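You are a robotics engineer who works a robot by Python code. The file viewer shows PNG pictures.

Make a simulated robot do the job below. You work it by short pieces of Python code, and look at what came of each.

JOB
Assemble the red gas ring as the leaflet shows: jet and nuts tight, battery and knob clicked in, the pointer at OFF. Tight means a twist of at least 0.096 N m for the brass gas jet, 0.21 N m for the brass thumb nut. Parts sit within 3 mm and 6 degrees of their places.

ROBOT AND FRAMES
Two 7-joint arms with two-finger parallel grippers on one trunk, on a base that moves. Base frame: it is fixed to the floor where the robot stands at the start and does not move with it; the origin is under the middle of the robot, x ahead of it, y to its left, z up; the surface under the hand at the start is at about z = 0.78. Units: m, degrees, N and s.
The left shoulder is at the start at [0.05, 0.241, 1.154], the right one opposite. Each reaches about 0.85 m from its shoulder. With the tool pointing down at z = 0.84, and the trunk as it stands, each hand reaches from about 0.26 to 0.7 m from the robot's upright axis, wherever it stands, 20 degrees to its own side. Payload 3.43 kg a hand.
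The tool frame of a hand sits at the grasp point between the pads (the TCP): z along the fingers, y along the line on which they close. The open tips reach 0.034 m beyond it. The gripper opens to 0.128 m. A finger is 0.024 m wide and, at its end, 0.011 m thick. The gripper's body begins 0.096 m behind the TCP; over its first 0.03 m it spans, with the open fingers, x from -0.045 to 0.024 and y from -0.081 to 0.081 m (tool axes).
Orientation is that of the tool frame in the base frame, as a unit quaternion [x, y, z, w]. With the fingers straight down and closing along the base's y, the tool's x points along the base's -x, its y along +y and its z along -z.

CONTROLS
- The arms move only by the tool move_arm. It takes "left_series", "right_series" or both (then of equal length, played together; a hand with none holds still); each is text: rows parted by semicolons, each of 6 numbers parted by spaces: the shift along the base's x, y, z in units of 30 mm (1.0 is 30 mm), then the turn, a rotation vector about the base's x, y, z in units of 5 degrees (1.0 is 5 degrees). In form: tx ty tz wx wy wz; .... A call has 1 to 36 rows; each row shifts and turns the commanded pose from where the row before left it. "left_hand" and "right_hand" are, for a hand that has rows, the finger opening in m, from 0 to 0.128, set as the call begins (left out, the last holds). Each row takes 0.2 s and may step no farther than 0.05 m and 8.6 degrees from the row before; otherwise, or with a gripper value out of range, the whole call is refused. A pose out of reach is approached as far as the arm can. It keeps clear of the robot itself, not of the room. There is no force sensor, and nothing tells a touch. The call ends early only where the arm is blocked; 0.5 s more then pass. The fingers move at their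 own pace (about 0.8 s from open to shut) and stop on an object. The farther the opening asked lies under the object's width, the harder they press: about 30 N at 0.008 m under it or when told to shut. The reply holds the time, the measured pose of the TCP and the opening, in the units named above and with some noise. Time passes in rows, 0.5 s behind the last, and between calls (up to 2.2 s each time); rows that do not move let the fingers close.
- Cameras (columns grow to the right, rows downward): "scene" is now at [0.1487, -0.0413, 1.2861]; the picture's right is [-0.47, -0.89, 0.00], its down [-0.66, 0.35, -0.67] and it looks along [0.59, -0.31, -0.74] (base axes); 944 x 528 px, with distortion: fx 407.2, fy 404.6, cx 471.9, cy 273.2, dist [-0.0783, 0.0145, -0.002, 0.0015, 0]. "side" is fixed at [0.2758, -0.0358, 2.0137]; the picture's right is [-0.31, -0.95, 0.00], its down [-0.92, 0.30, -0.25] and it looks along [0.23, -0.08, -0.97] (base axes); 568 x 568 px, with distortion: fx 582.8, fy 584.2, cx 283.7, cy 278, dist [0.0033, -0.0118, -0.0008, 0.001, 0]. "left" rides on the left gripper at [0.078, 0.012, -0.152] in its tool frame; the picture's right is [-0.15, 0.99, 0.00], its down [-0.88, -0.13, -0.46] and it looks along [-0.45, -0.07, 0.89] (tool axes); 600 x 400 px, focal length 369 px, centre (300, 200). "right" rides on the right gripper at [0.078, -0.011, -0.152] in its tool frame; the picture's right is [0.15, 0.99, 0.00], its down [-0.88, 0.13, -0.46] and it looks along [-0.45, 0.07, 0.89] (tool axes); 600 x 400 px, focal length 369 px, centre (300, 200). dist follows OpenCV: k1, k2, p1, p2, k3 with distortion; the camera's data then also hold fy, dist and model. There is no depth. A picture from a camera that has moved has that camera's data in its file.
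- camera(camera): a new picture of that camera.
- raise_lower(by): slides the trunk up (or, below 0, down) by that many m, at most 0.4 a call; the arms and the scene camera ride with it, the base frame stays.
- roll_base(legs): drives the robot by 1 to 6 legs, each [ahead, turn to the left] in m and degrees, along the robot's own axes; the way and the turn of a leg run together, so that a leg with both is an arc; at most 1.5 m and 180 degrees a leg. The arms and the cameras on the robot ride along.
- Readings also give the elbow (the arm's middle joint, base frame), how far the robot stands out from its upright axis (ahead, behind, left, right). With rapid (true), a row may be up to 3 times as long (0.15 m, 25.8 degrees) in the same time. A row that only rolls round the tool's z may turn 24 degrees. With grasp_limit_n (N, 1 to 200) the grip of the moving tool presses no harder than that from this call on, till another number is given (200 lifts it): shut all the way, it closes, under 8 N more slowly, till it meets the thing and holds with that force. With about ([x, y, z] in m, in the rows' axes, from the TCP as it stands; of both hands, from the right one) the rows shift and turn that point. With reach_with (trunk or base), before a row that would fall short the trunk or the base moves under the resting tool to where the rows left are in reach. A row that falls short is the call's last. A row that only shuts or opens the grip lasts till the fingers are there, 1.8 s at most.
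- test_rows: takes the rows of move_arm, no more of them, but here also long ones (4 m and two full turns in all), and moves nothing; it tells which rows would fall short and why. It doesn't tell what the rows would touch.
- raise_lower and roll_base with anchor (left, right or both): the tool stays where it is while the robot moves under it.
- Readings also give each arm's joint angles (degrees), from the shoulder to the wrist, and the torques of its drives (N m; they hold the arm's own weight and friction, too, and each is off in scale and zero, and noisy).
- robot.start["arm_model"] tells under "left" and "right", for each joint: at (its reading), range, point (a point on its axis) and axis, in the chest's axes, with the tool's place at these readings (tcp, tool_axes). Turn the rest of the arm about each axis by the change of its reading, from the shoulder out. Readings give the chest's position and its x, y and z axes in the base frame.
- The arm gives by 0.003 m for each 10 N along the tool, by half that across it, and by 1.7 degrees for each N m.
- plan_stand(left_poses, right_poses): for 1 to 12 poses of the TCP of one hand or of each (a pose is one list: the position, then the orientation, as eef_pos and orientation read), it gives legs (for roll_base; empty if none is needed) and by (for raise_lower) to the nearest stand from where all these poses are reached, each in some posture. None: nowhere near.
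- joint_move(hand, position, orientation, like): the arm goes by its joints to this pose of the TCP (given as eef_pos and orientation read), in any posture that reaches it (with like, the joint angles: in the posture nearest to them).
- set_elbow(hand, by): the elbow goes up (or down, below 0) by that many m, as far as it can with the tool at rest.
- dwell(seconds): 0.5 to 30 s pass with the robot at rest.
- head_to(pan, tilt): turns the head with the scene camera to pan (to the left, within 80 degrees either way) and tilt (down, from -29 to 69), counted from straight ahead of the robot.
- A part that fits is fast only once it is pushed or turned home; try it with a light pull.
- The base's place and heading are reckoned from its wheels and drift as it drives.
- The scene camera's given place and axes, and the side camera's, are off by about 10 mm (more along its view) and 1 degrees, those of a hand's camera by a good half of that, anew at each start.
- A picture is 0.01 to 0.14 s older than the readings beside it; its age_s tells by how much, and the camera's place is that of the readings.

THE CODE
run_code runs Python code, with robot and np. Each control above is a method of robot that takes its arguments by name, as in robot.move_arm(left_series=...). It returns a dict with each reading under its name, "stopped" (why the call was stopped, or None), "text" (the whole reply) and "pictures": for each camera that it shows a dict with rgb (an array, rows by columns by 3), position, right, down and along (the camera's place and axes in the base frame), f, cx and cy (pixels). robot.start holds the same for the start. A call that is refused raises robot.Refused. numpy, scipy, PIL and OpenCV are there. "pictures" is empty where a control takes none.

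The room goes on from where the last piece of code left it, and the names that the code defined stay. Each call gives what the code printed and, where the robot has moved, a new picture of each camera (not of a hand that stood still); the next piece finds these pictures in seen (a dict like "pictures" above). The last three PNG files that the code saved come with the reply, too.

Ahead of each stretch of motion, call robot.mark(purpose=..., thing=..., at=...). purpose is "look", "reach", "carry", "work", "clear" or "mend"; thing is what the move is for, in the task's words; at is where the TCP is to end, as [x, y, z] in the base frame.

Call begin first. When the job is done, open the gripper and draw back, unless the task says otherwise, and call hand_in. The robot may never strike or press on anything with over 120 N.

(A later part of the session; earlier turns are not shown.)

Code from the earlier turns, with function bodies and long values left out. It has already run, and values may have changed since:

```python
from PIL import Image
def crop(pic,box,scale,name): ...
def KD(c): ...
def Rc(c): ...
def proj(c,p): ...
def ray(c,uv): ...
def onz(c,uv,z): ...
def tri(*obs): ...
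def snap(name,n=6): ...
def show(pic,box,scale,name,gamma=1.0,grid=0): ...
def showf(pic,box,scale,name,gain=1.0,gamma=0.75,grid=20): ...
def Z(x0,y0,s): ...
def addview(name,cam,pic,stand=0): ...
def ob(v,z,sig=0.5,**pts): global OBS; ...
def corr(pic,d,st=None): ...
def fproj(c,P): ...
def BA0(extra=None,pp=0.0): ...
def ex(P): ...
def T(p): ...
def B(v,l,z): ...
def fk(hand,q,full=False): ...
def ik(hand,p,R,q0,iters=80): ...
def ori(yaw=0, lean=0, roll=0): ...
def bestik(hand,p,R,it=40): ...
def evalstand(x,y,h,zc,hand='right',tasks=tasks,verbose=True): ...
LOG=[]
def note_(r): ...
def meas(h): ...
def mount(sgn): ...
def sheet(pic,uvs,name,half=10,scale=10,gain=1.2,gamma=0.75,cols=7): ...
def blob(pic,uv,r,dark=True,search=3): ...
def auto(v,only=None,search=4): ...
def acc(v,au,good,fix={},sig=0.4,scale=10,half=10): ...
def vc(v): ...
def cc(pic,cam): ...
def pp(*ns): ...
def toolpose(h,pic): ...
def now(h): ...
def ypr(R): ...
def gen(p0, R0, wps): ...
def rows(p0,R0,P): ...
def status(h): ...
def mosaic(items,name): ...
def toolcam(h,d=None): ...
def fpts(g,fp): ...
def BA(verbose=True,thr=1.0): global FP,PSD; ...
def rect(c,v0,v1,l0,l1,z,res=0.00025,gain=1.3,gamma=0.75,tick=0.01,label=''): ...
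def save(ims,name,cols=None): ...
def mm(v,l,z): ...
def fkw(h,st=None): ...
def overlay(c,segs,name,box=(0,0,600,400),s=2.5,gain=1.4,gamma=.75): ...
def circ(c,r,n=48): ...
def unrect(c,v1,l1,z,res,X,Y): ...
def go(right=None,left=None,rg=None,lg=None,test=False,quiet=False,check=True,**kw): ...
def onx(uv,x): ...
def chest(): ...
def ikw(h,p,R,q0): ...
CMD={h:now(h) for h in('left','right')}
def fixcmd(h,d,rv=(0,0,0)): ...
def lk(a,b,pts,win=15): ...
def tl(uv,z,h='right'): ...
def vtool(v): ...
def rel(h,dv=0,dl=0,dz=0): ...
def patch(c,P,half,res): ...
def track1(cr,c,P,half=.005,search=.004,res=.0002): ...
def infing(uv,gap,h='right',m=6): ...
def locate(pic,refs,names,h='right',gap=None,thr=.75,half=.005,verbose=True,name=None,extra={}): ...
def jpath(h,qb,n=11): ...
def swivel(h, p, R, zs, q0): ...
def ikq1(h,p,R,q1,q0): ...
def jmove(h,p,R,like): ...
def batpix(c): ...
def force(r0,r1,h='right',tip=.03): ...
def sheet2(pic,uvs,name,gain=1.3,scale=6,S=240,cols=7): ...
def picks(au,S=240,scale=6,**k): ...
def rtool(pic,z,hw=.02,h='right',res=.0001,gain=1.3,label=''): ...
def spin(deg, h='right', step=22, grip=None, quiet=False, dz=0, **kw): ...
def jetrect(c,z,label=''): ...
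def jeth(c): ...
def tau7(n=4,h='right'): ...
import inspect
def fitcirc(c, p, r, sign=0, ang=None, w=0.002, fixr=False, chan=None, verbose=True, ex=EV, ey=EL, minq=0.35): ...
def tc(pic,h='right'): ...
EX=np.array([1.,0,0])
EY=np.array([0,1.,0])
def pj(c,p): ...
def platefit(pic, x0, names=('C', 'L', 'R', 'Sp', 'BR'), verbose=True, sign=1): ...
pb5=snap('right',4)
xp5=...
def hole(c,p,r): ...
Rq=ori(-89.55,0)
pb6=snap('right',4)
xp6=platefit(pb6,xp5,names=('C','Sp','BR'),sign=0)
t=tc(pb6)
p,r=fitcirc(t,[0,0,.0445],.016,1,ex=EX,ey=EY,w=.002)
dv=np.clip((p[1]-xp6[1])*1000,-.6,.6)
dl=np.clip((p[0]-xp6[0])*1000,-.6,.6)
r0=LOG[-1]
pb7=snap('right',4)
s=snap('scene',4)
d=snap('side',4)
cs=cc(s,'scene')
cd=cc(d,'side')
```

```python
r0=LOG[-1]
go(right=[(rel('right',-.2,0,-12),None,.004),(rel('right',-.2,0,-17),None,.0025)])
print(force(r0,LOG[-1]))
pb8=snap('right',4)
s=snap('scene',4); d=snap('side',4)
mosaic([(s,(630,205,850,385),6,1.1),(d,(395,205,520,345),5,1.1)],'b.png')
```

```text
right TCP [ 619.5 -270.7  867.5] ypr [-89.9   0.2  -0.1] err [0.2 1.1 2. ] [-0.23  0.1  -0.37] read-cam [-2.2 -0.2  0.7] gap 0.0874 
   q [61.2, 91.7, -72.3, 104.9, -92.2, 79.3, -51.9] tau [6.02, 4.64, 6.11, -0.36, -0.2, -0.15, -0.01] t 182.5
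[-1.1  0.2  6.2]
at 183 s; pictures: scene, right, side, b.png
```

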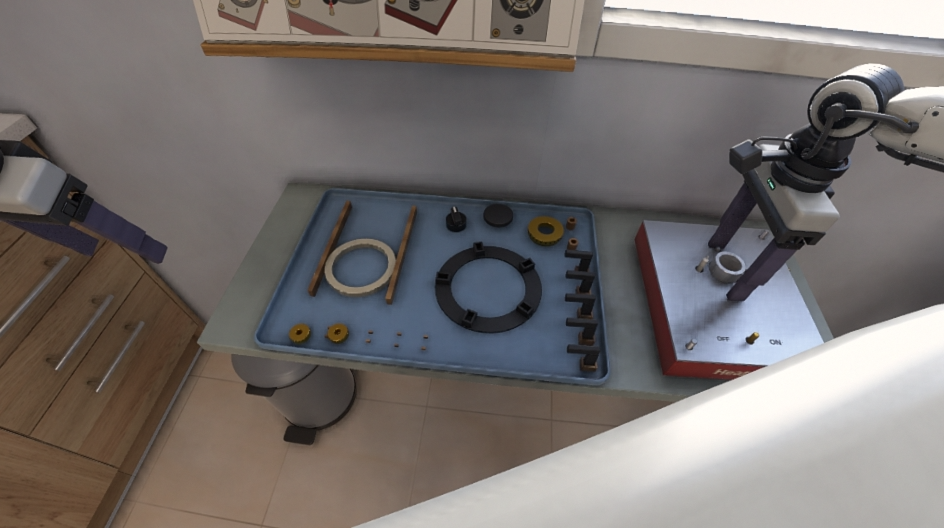

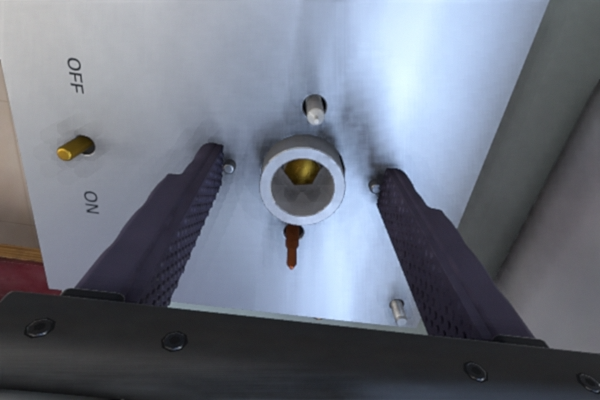

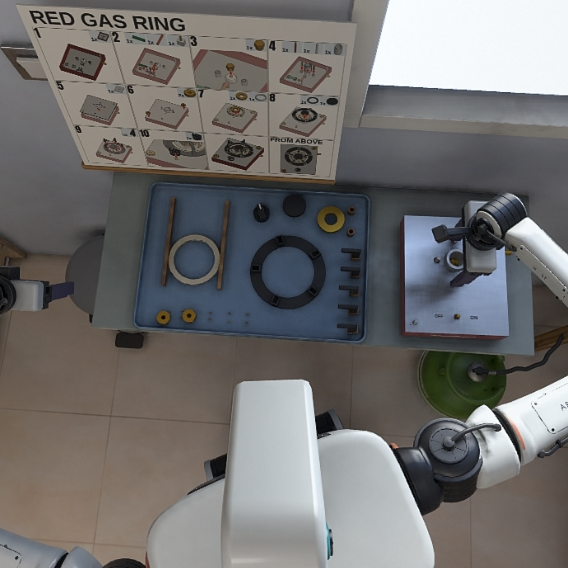

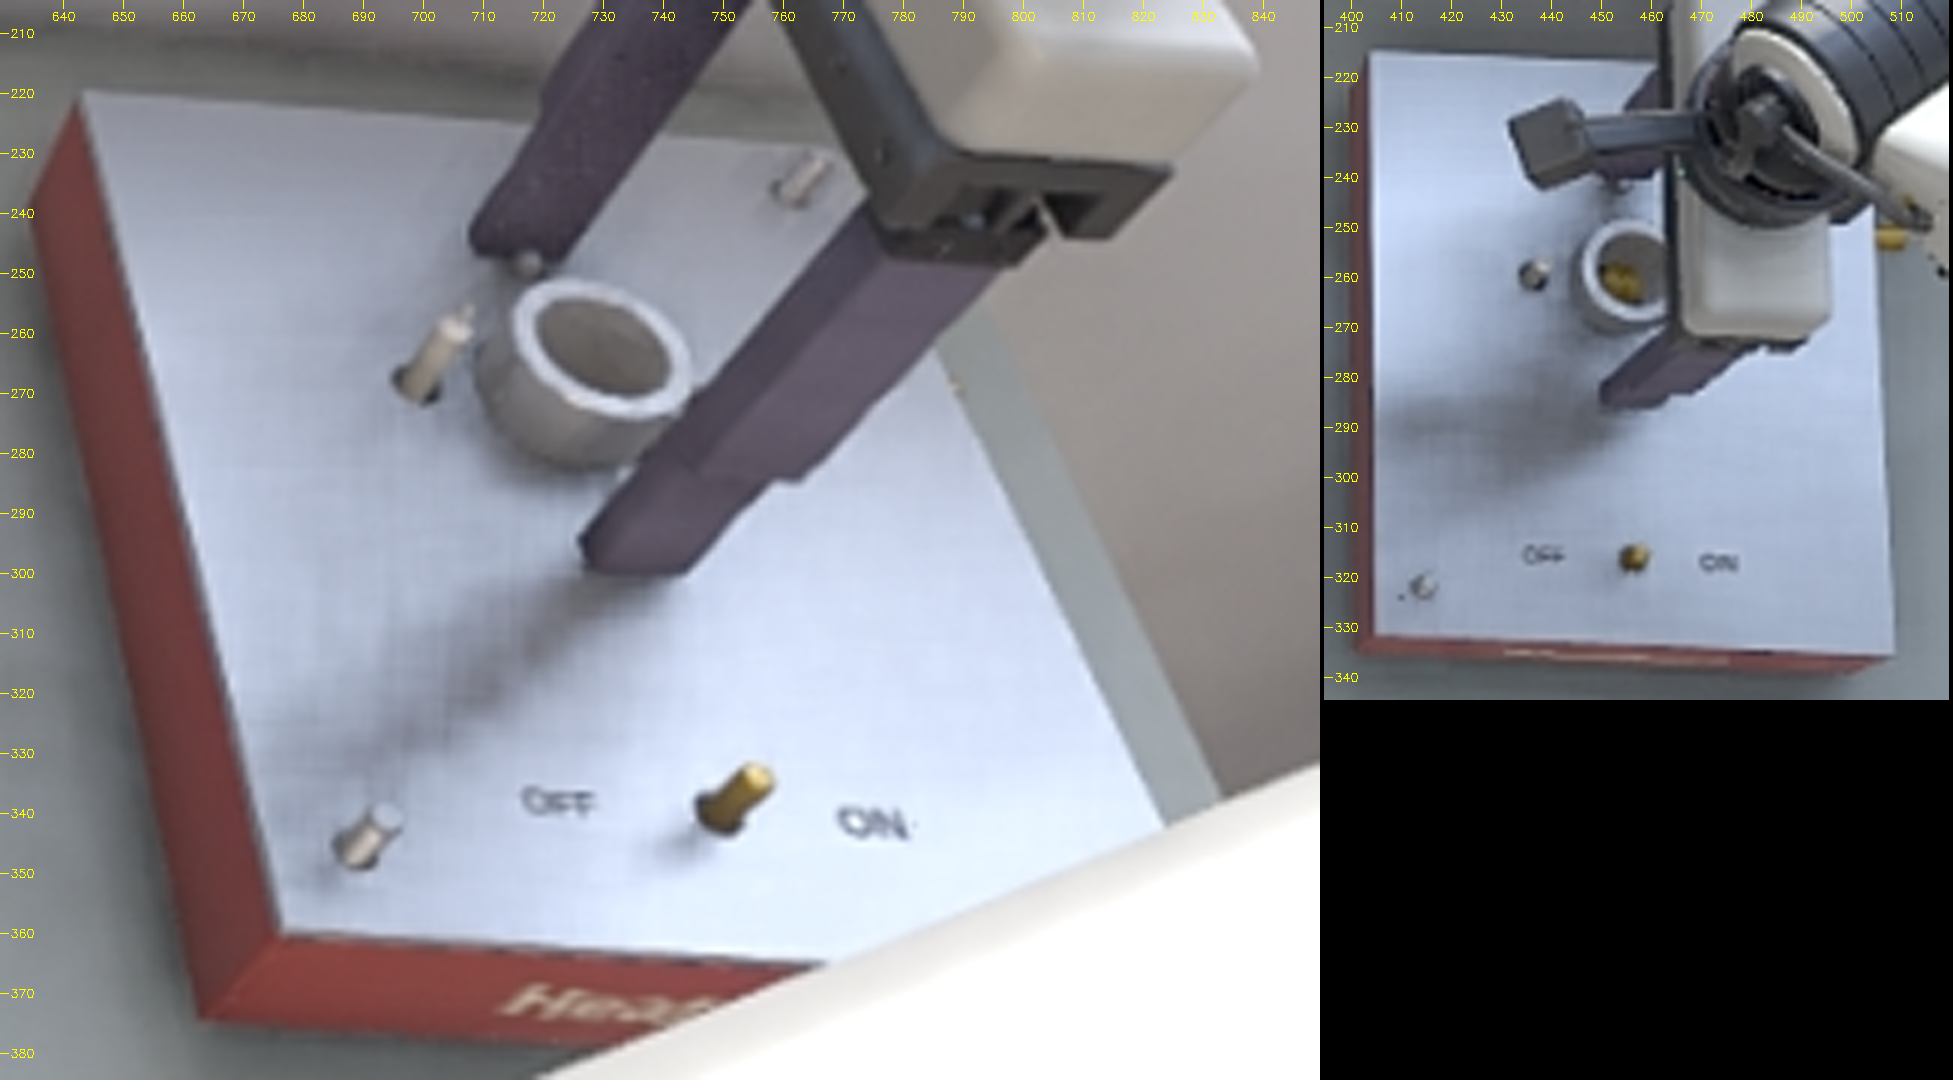

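```python
cs=cc(s,'scene'); cd=cc(d,'side')
tp,tR=CMD['right']
def tcirc(r,z): return circ(tp+tR@[0,0,z],r)
overlay(cs,[tcirc(.1,-.16),tcirc(.1,-.18),[tp+tR@[.078,-.011,-.152],tp+tR@[0,0,-.152]]],'a.png',(690,40,944,240),6,1.1)
overlay(cd,[tcirc(.1,-.16),tcirc(.1,-.18),[tp+tR@[.078,-.011,-.152],tp+tR@[0,0,-.152]]],'b.png',(400,130,568,290),8,1.1)
print(np.round(T(cs['position'])*1000),np.round(T(cd['position'])*1000))
showf(s,(540,0,944,260),4.5,'c.png',1.0)
```

```text
[ 224.   76. 1289.] [ 273.   67. 2006.]
at 183 s; pictures: a.png, b.png, c.png
```

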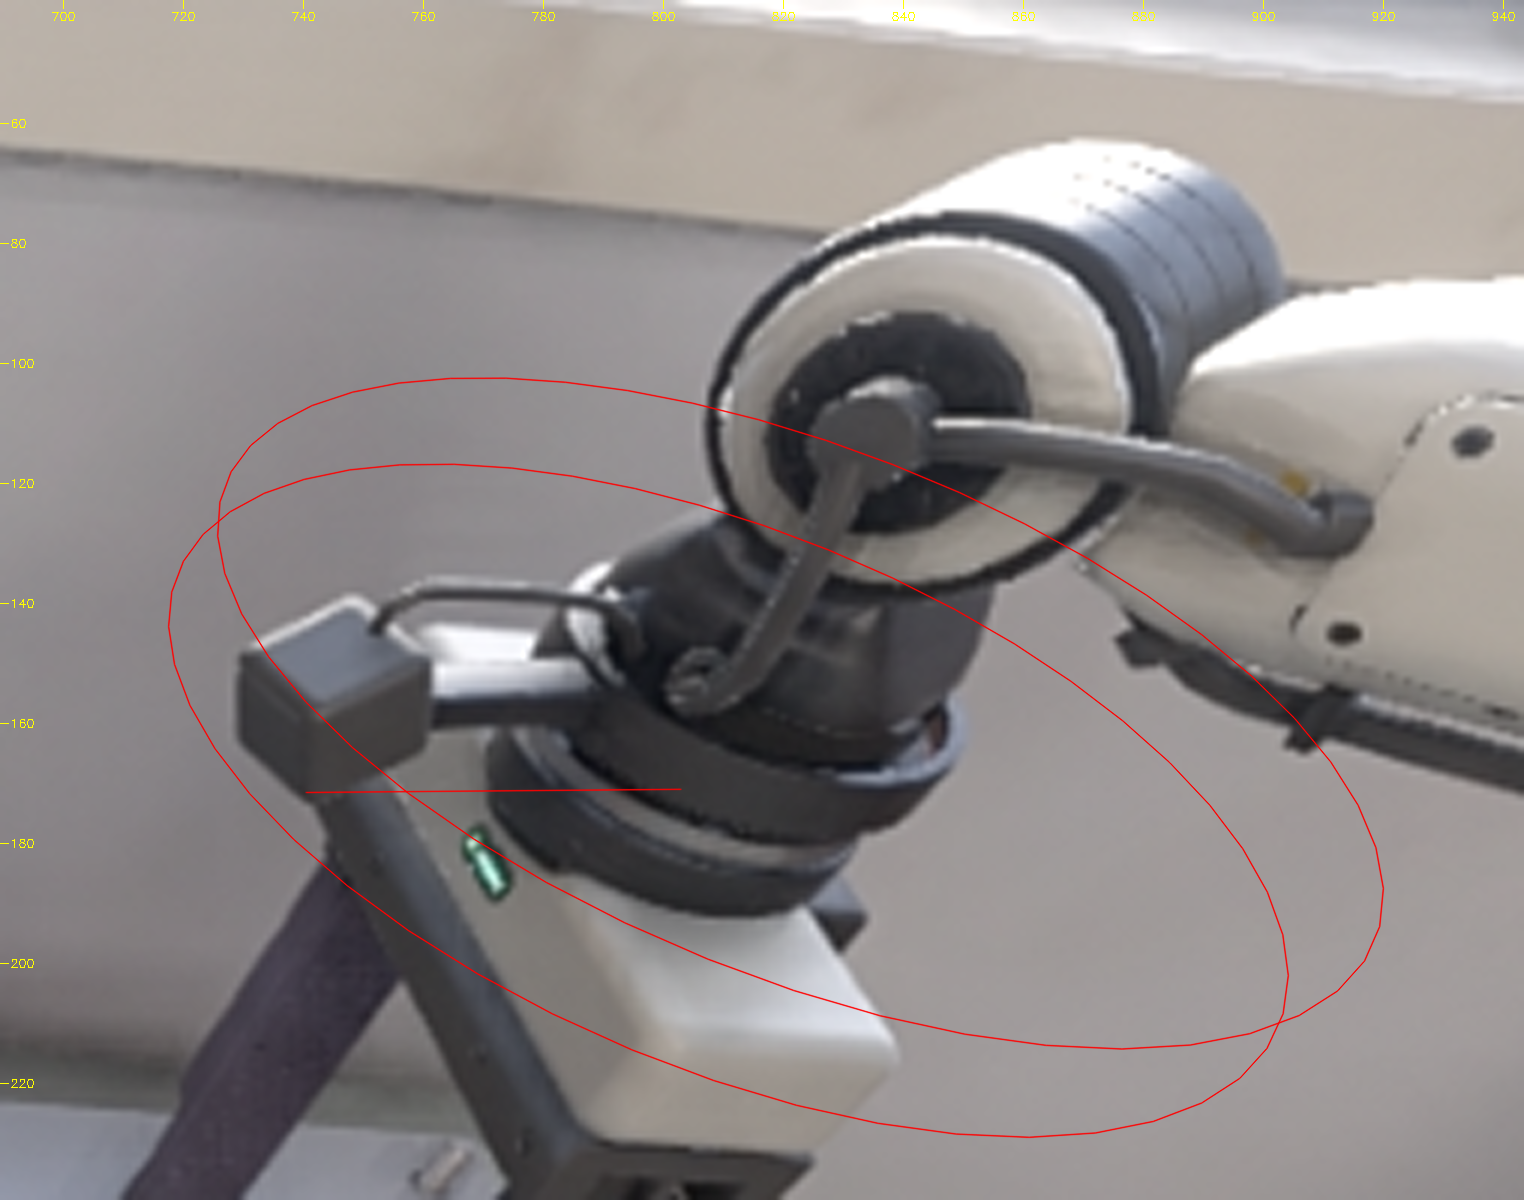

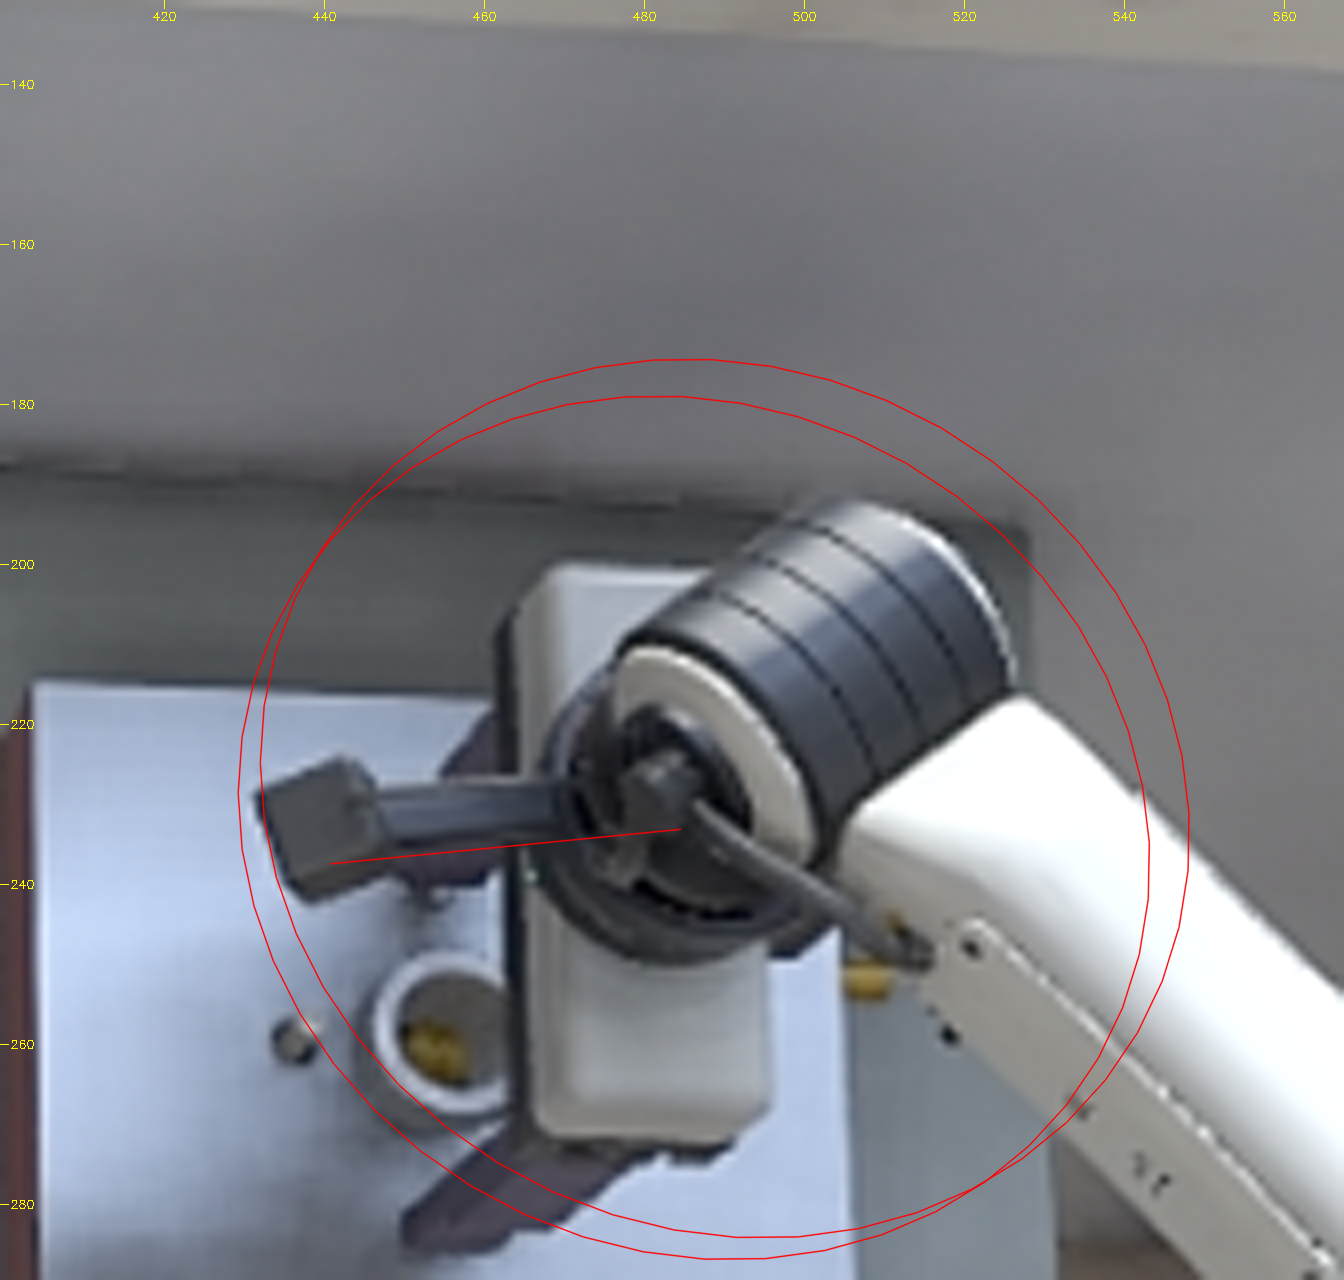

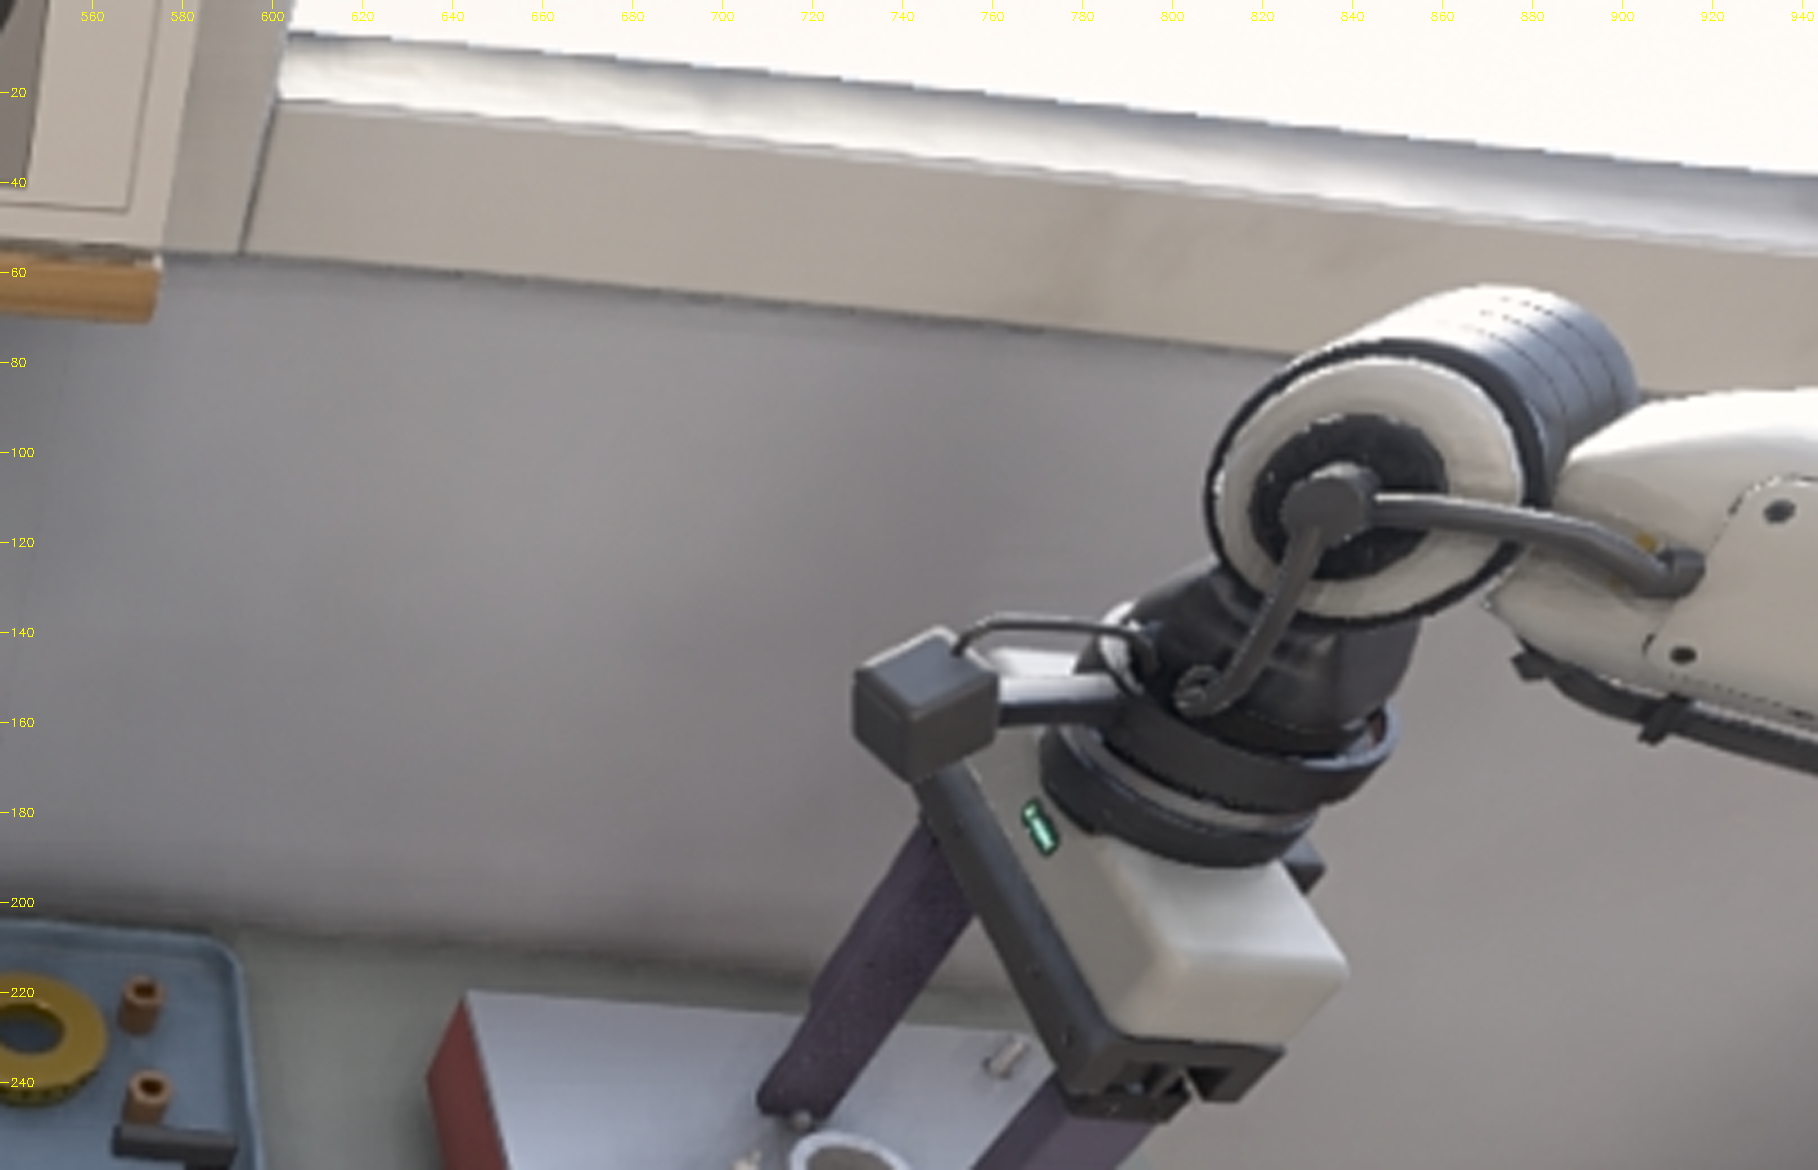

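```python
showf(d,(330,70,568,210),7,'a.png',1.0)
def vz(c,uv):
    o=T(c['position']); r=T(onz(c,uv,1.0))-o; return o,r/r[2]
def meet(u1,u2):
    o1,r1=vz(cs,u1); o2,r2=vz(cd,u2)
    z=(o2[0]-o1[0]+r1[0]*o1[2]-r2[0]*o2[2])/(r1[0]-r2[0]); return np.round((o1+r1*(z-o1[2]))*1000),np.round((o2+r2*(z-o2[2]))*1000)
print('trim low',meet((700,64.3),(440,131)),meet((800,76),(520,135.5)))
print('table back',meet((620,207.5),(420,188.5)), T(onz(cd,(420,188.5),.78)),T(onz(cd,(520,194),.78)))
```

```text
trim low (array([ 797., -186., 1051.]), array([ 797., -187., 1051.])) (array([ 796., -327., 1048.]), array([ 796., -332., 1048.]))
table back (array([ 802., -156.,  779.]), array([ 802., -212.,  779.])) [ 0.8015 -0.2121  0.78  ] [ 0.7984 -0.4358  0.78  ]
at 183 s; pictures: a.png
```

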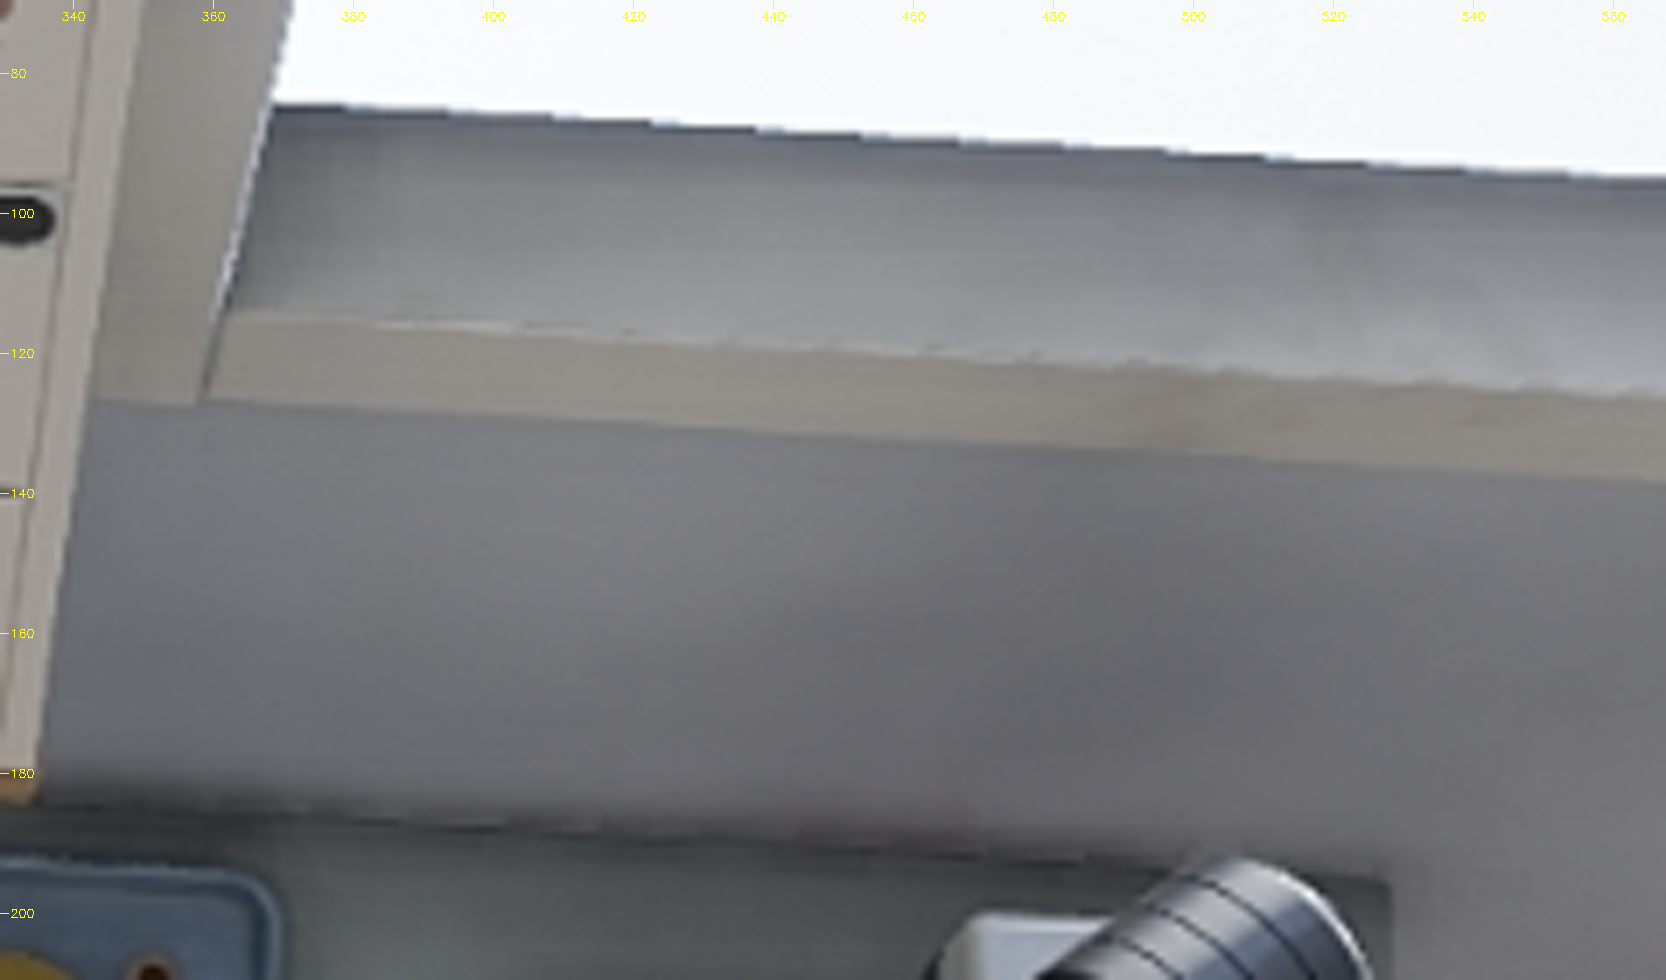

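```python
print(robot.start['arm_model']['right']['range'])
p0=CMD['right'][0]
Rn=ori(-10,0)
pn=mm(486.3,281.2,787+34)
path=[(mm(590,-190,925),ori(-80),.04),(mm(500,200,915),ori(-20),.046),(pn+mm(0,-8,55),Rn,.04),(pn+mm(0,0,30),None,.025)]
robot.mark(purpose='clear',thing='top plate',at=(p0+mm(0,0,50)).tolist())
go(right=[('wait',2),(p0+mm(0,0,50),None,.025)],rg=.098,quiet=True)
pP=snap('right',4)
robot.mark(purpose='reach',thing='brass thumb nut',at=pn.tolist())
go(right=path,rg=.045)
pa=snap('right',4)
showf(pa,(0,0,600,400),2.5,'a.png',1.2)
showf(pP,(0,0,600,400),2.5,'b.png',1.0)
```

```text
[[-66.0, 170.0], [-23.0, 147.0], [-147.0, 147.0], [2.0, 144.0], [-164.0, 164.0], [-115.0, 115.0], [-172.0, 172.0]]
right TCP [486.4 281.3 848.5] ypr [-10.4  -0.1   0. ] err [ 0.1  0.1 -2.5] [ 0.07  0.11 -0.4 ] read-cam [-2.6  0.7  1.6] gap 0.0455 
   q [75.7, 0.7, -84.3, 74.0, -105.2, 91.2, -72.5] tau [15.46, -1.2, 6.61, 1.7, -0.04, -0.03, 0.1] t 188.2
at 188 s; pictures: scene, right, side, a.png, b.png
```

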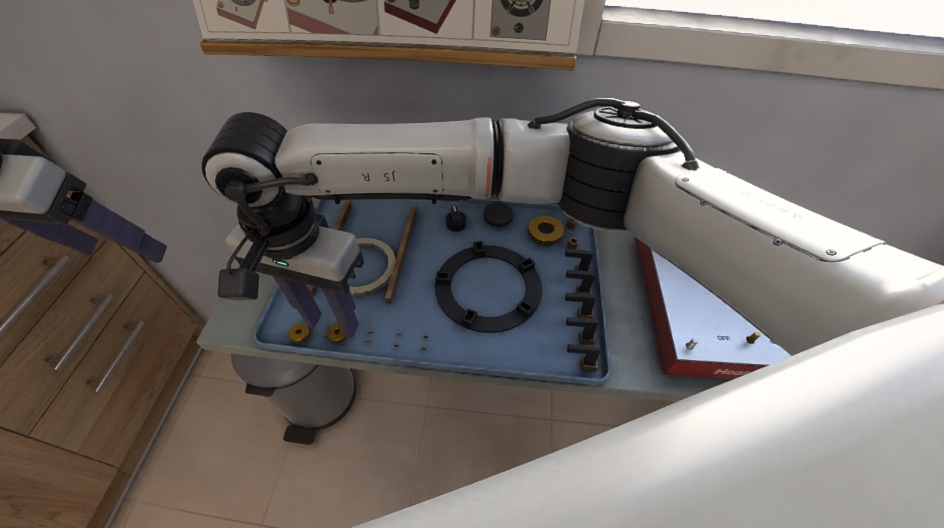

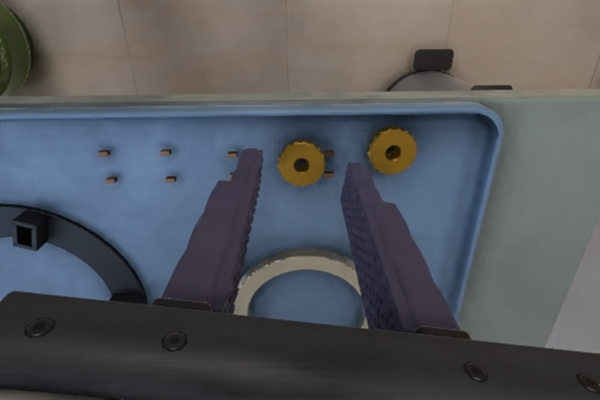

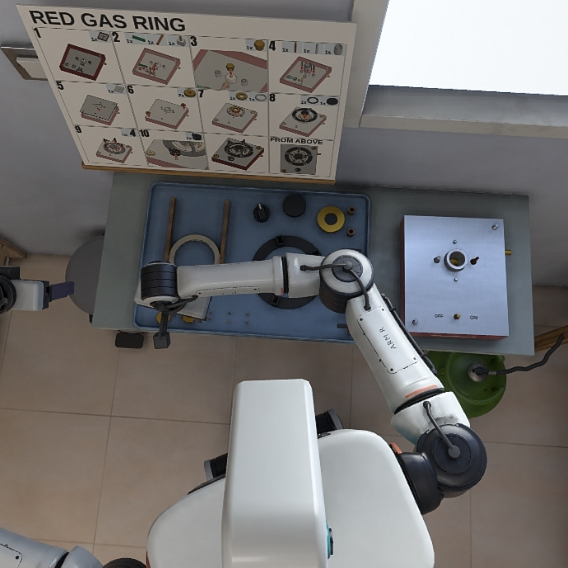

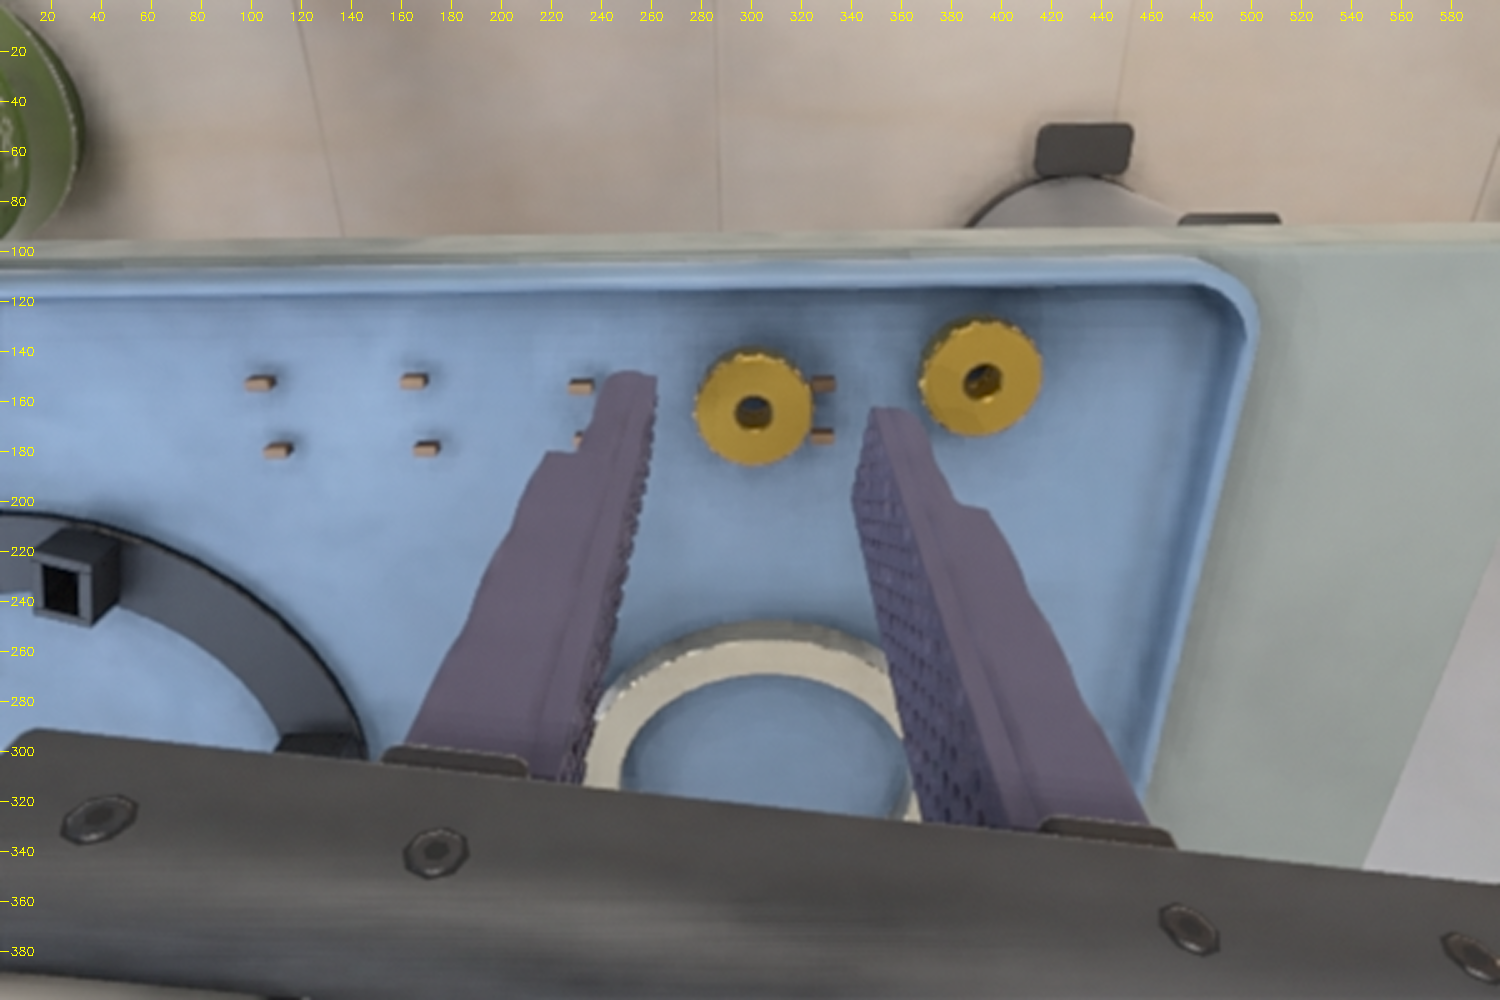

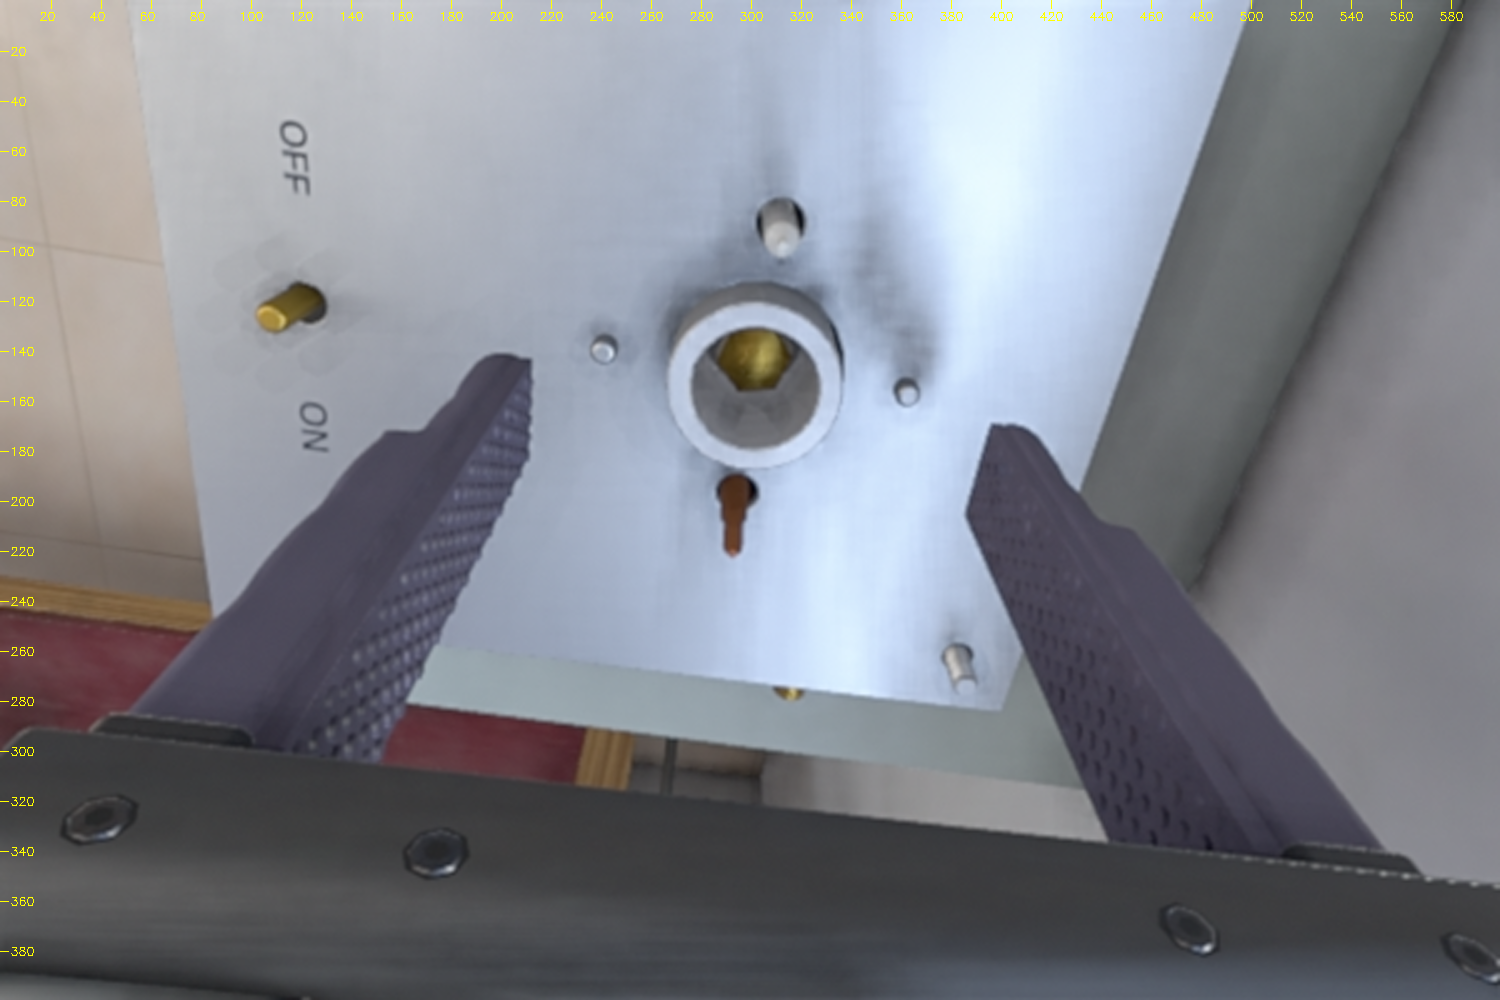

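```python
s=snap('scene',4); cs=cc(s,'scene'); c=cc(pa,'right')
mosaic([(pa,(265,115,425,200),8,1.1),(s,(280,310,380,350),6,1.3)],'a.png')
BR_=(1,0,-1)
t=tc(pa)
for z in (.052,.055):
    fitcirc(t,[0,0,z],.0145,-1,ex=EX,ey=EY,w=.003,chan=BR_,ang=range(70,291,4)); fitcirc(t,[0,0,z],.0045,1,ex=EX,ey=EY,w=.002,chan=(1,0,0))
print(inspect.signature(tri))
```

```text
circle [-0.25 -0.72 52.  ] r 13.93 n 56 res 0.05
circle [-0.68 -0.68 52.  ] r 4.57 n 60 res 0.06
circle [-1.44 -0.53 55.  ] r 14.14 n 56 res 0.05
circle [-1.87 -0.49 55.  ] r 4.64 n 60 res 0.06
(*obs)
at 188 s; pictures: a.png
```

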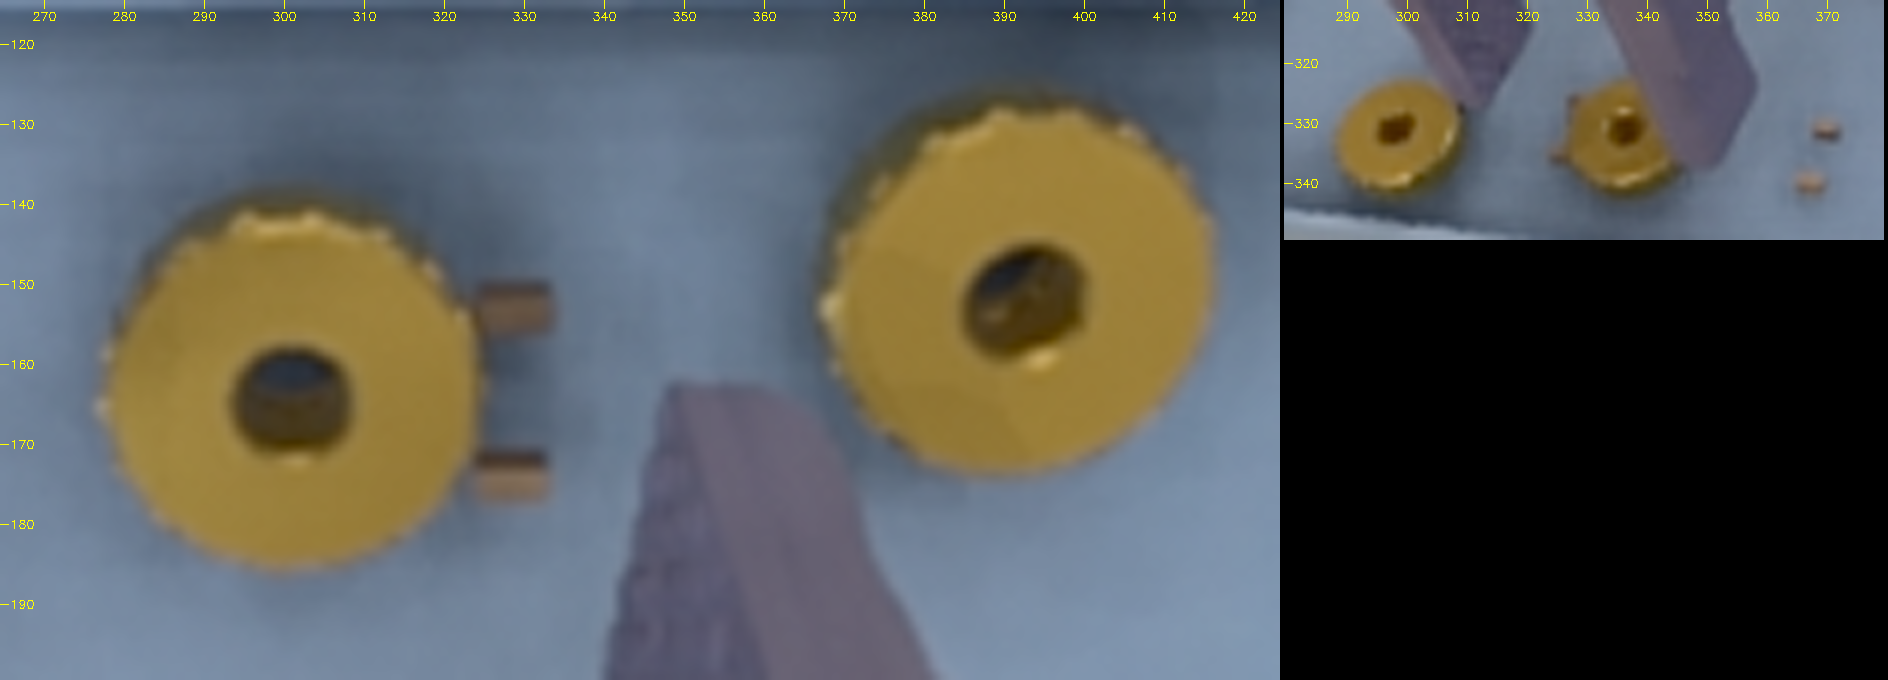

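```python
r0=LOG[-1]
pg=CMD['right'][0]+Rn@np.array([-.0008,-.0005,.0262])
go(right=[(pg+mm(0,0,8),None,.012),(pg,None,.004)],rg=.040)
print(force(r0,LOG[-1]))
pa2=snap('right',3)
go(right=[('wait',1)],rg=0.0,grasp_limit_n=14)
pb=snap('right',4)
for pic in (pa2,pb):
    t=tc(pic)
    for z in (.027,):
        fitcirc(t,[0,0,z],.014,-1,ex=EX,ey=EY,w=.002,chan=BR_,ang=range(120,241,4),fixr=True); fitcirc(t,[0,0,z],.0045,1,ex=EX,ey=EY,w=.002,chan=(1,0,0))
mosaic([(pa2,(245,130,365,230),8,1.1),(pb,(245,130,365,230),8,1.1)],'a.png')
```

```text
right TCP [488.1 280.9 824.3] ypr [-10.4  -0.1   0. ] err [ 1.1  0.4 -0.5] [ 0.04  0.07 -0.35] read-cam [-2.4 -1.7 -0.1] gap 0.0401 
   q [73.6, 0.6, -86.0, 72.6, -106.7, 88.6, -73.3] tau [15.05, -2.08, 6.16, 1.29, -0.05, -0.1, 0.0] t 189.2
[ 0.3 -0.7  1.4]
right TCP [488.1 280.9 824.3] ypr [-10.3  -0.1   0. ] err [ 1.1  0.3 -0.5] [ 0.03  0.07 -0.35] read-cam [-2.5 -1.7 -0.1] gap 0.0271 
   q [73.6, 0.6, -86.0, 72.6, -106.7, 88.7, -73.3] tau [15.58, -2.17, 6.23, 1.86, 0.06, 0.15, 0.04] t 190.8
circle [ 0.85  0.31 27.  ] r 14.0 n 31 res 0.04
circle [ 0.51  0.19 27.  ] r 4.57 n 60 res 0.13
circle [ 0.96 -0.17 27.  ] r 14.0 n 31 res 0.07
circle [ 0.81 -0.2  27.  ] r 4.37 n 60 res 0.17
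at 191 s; pictures: scene, right, side, a.png
```

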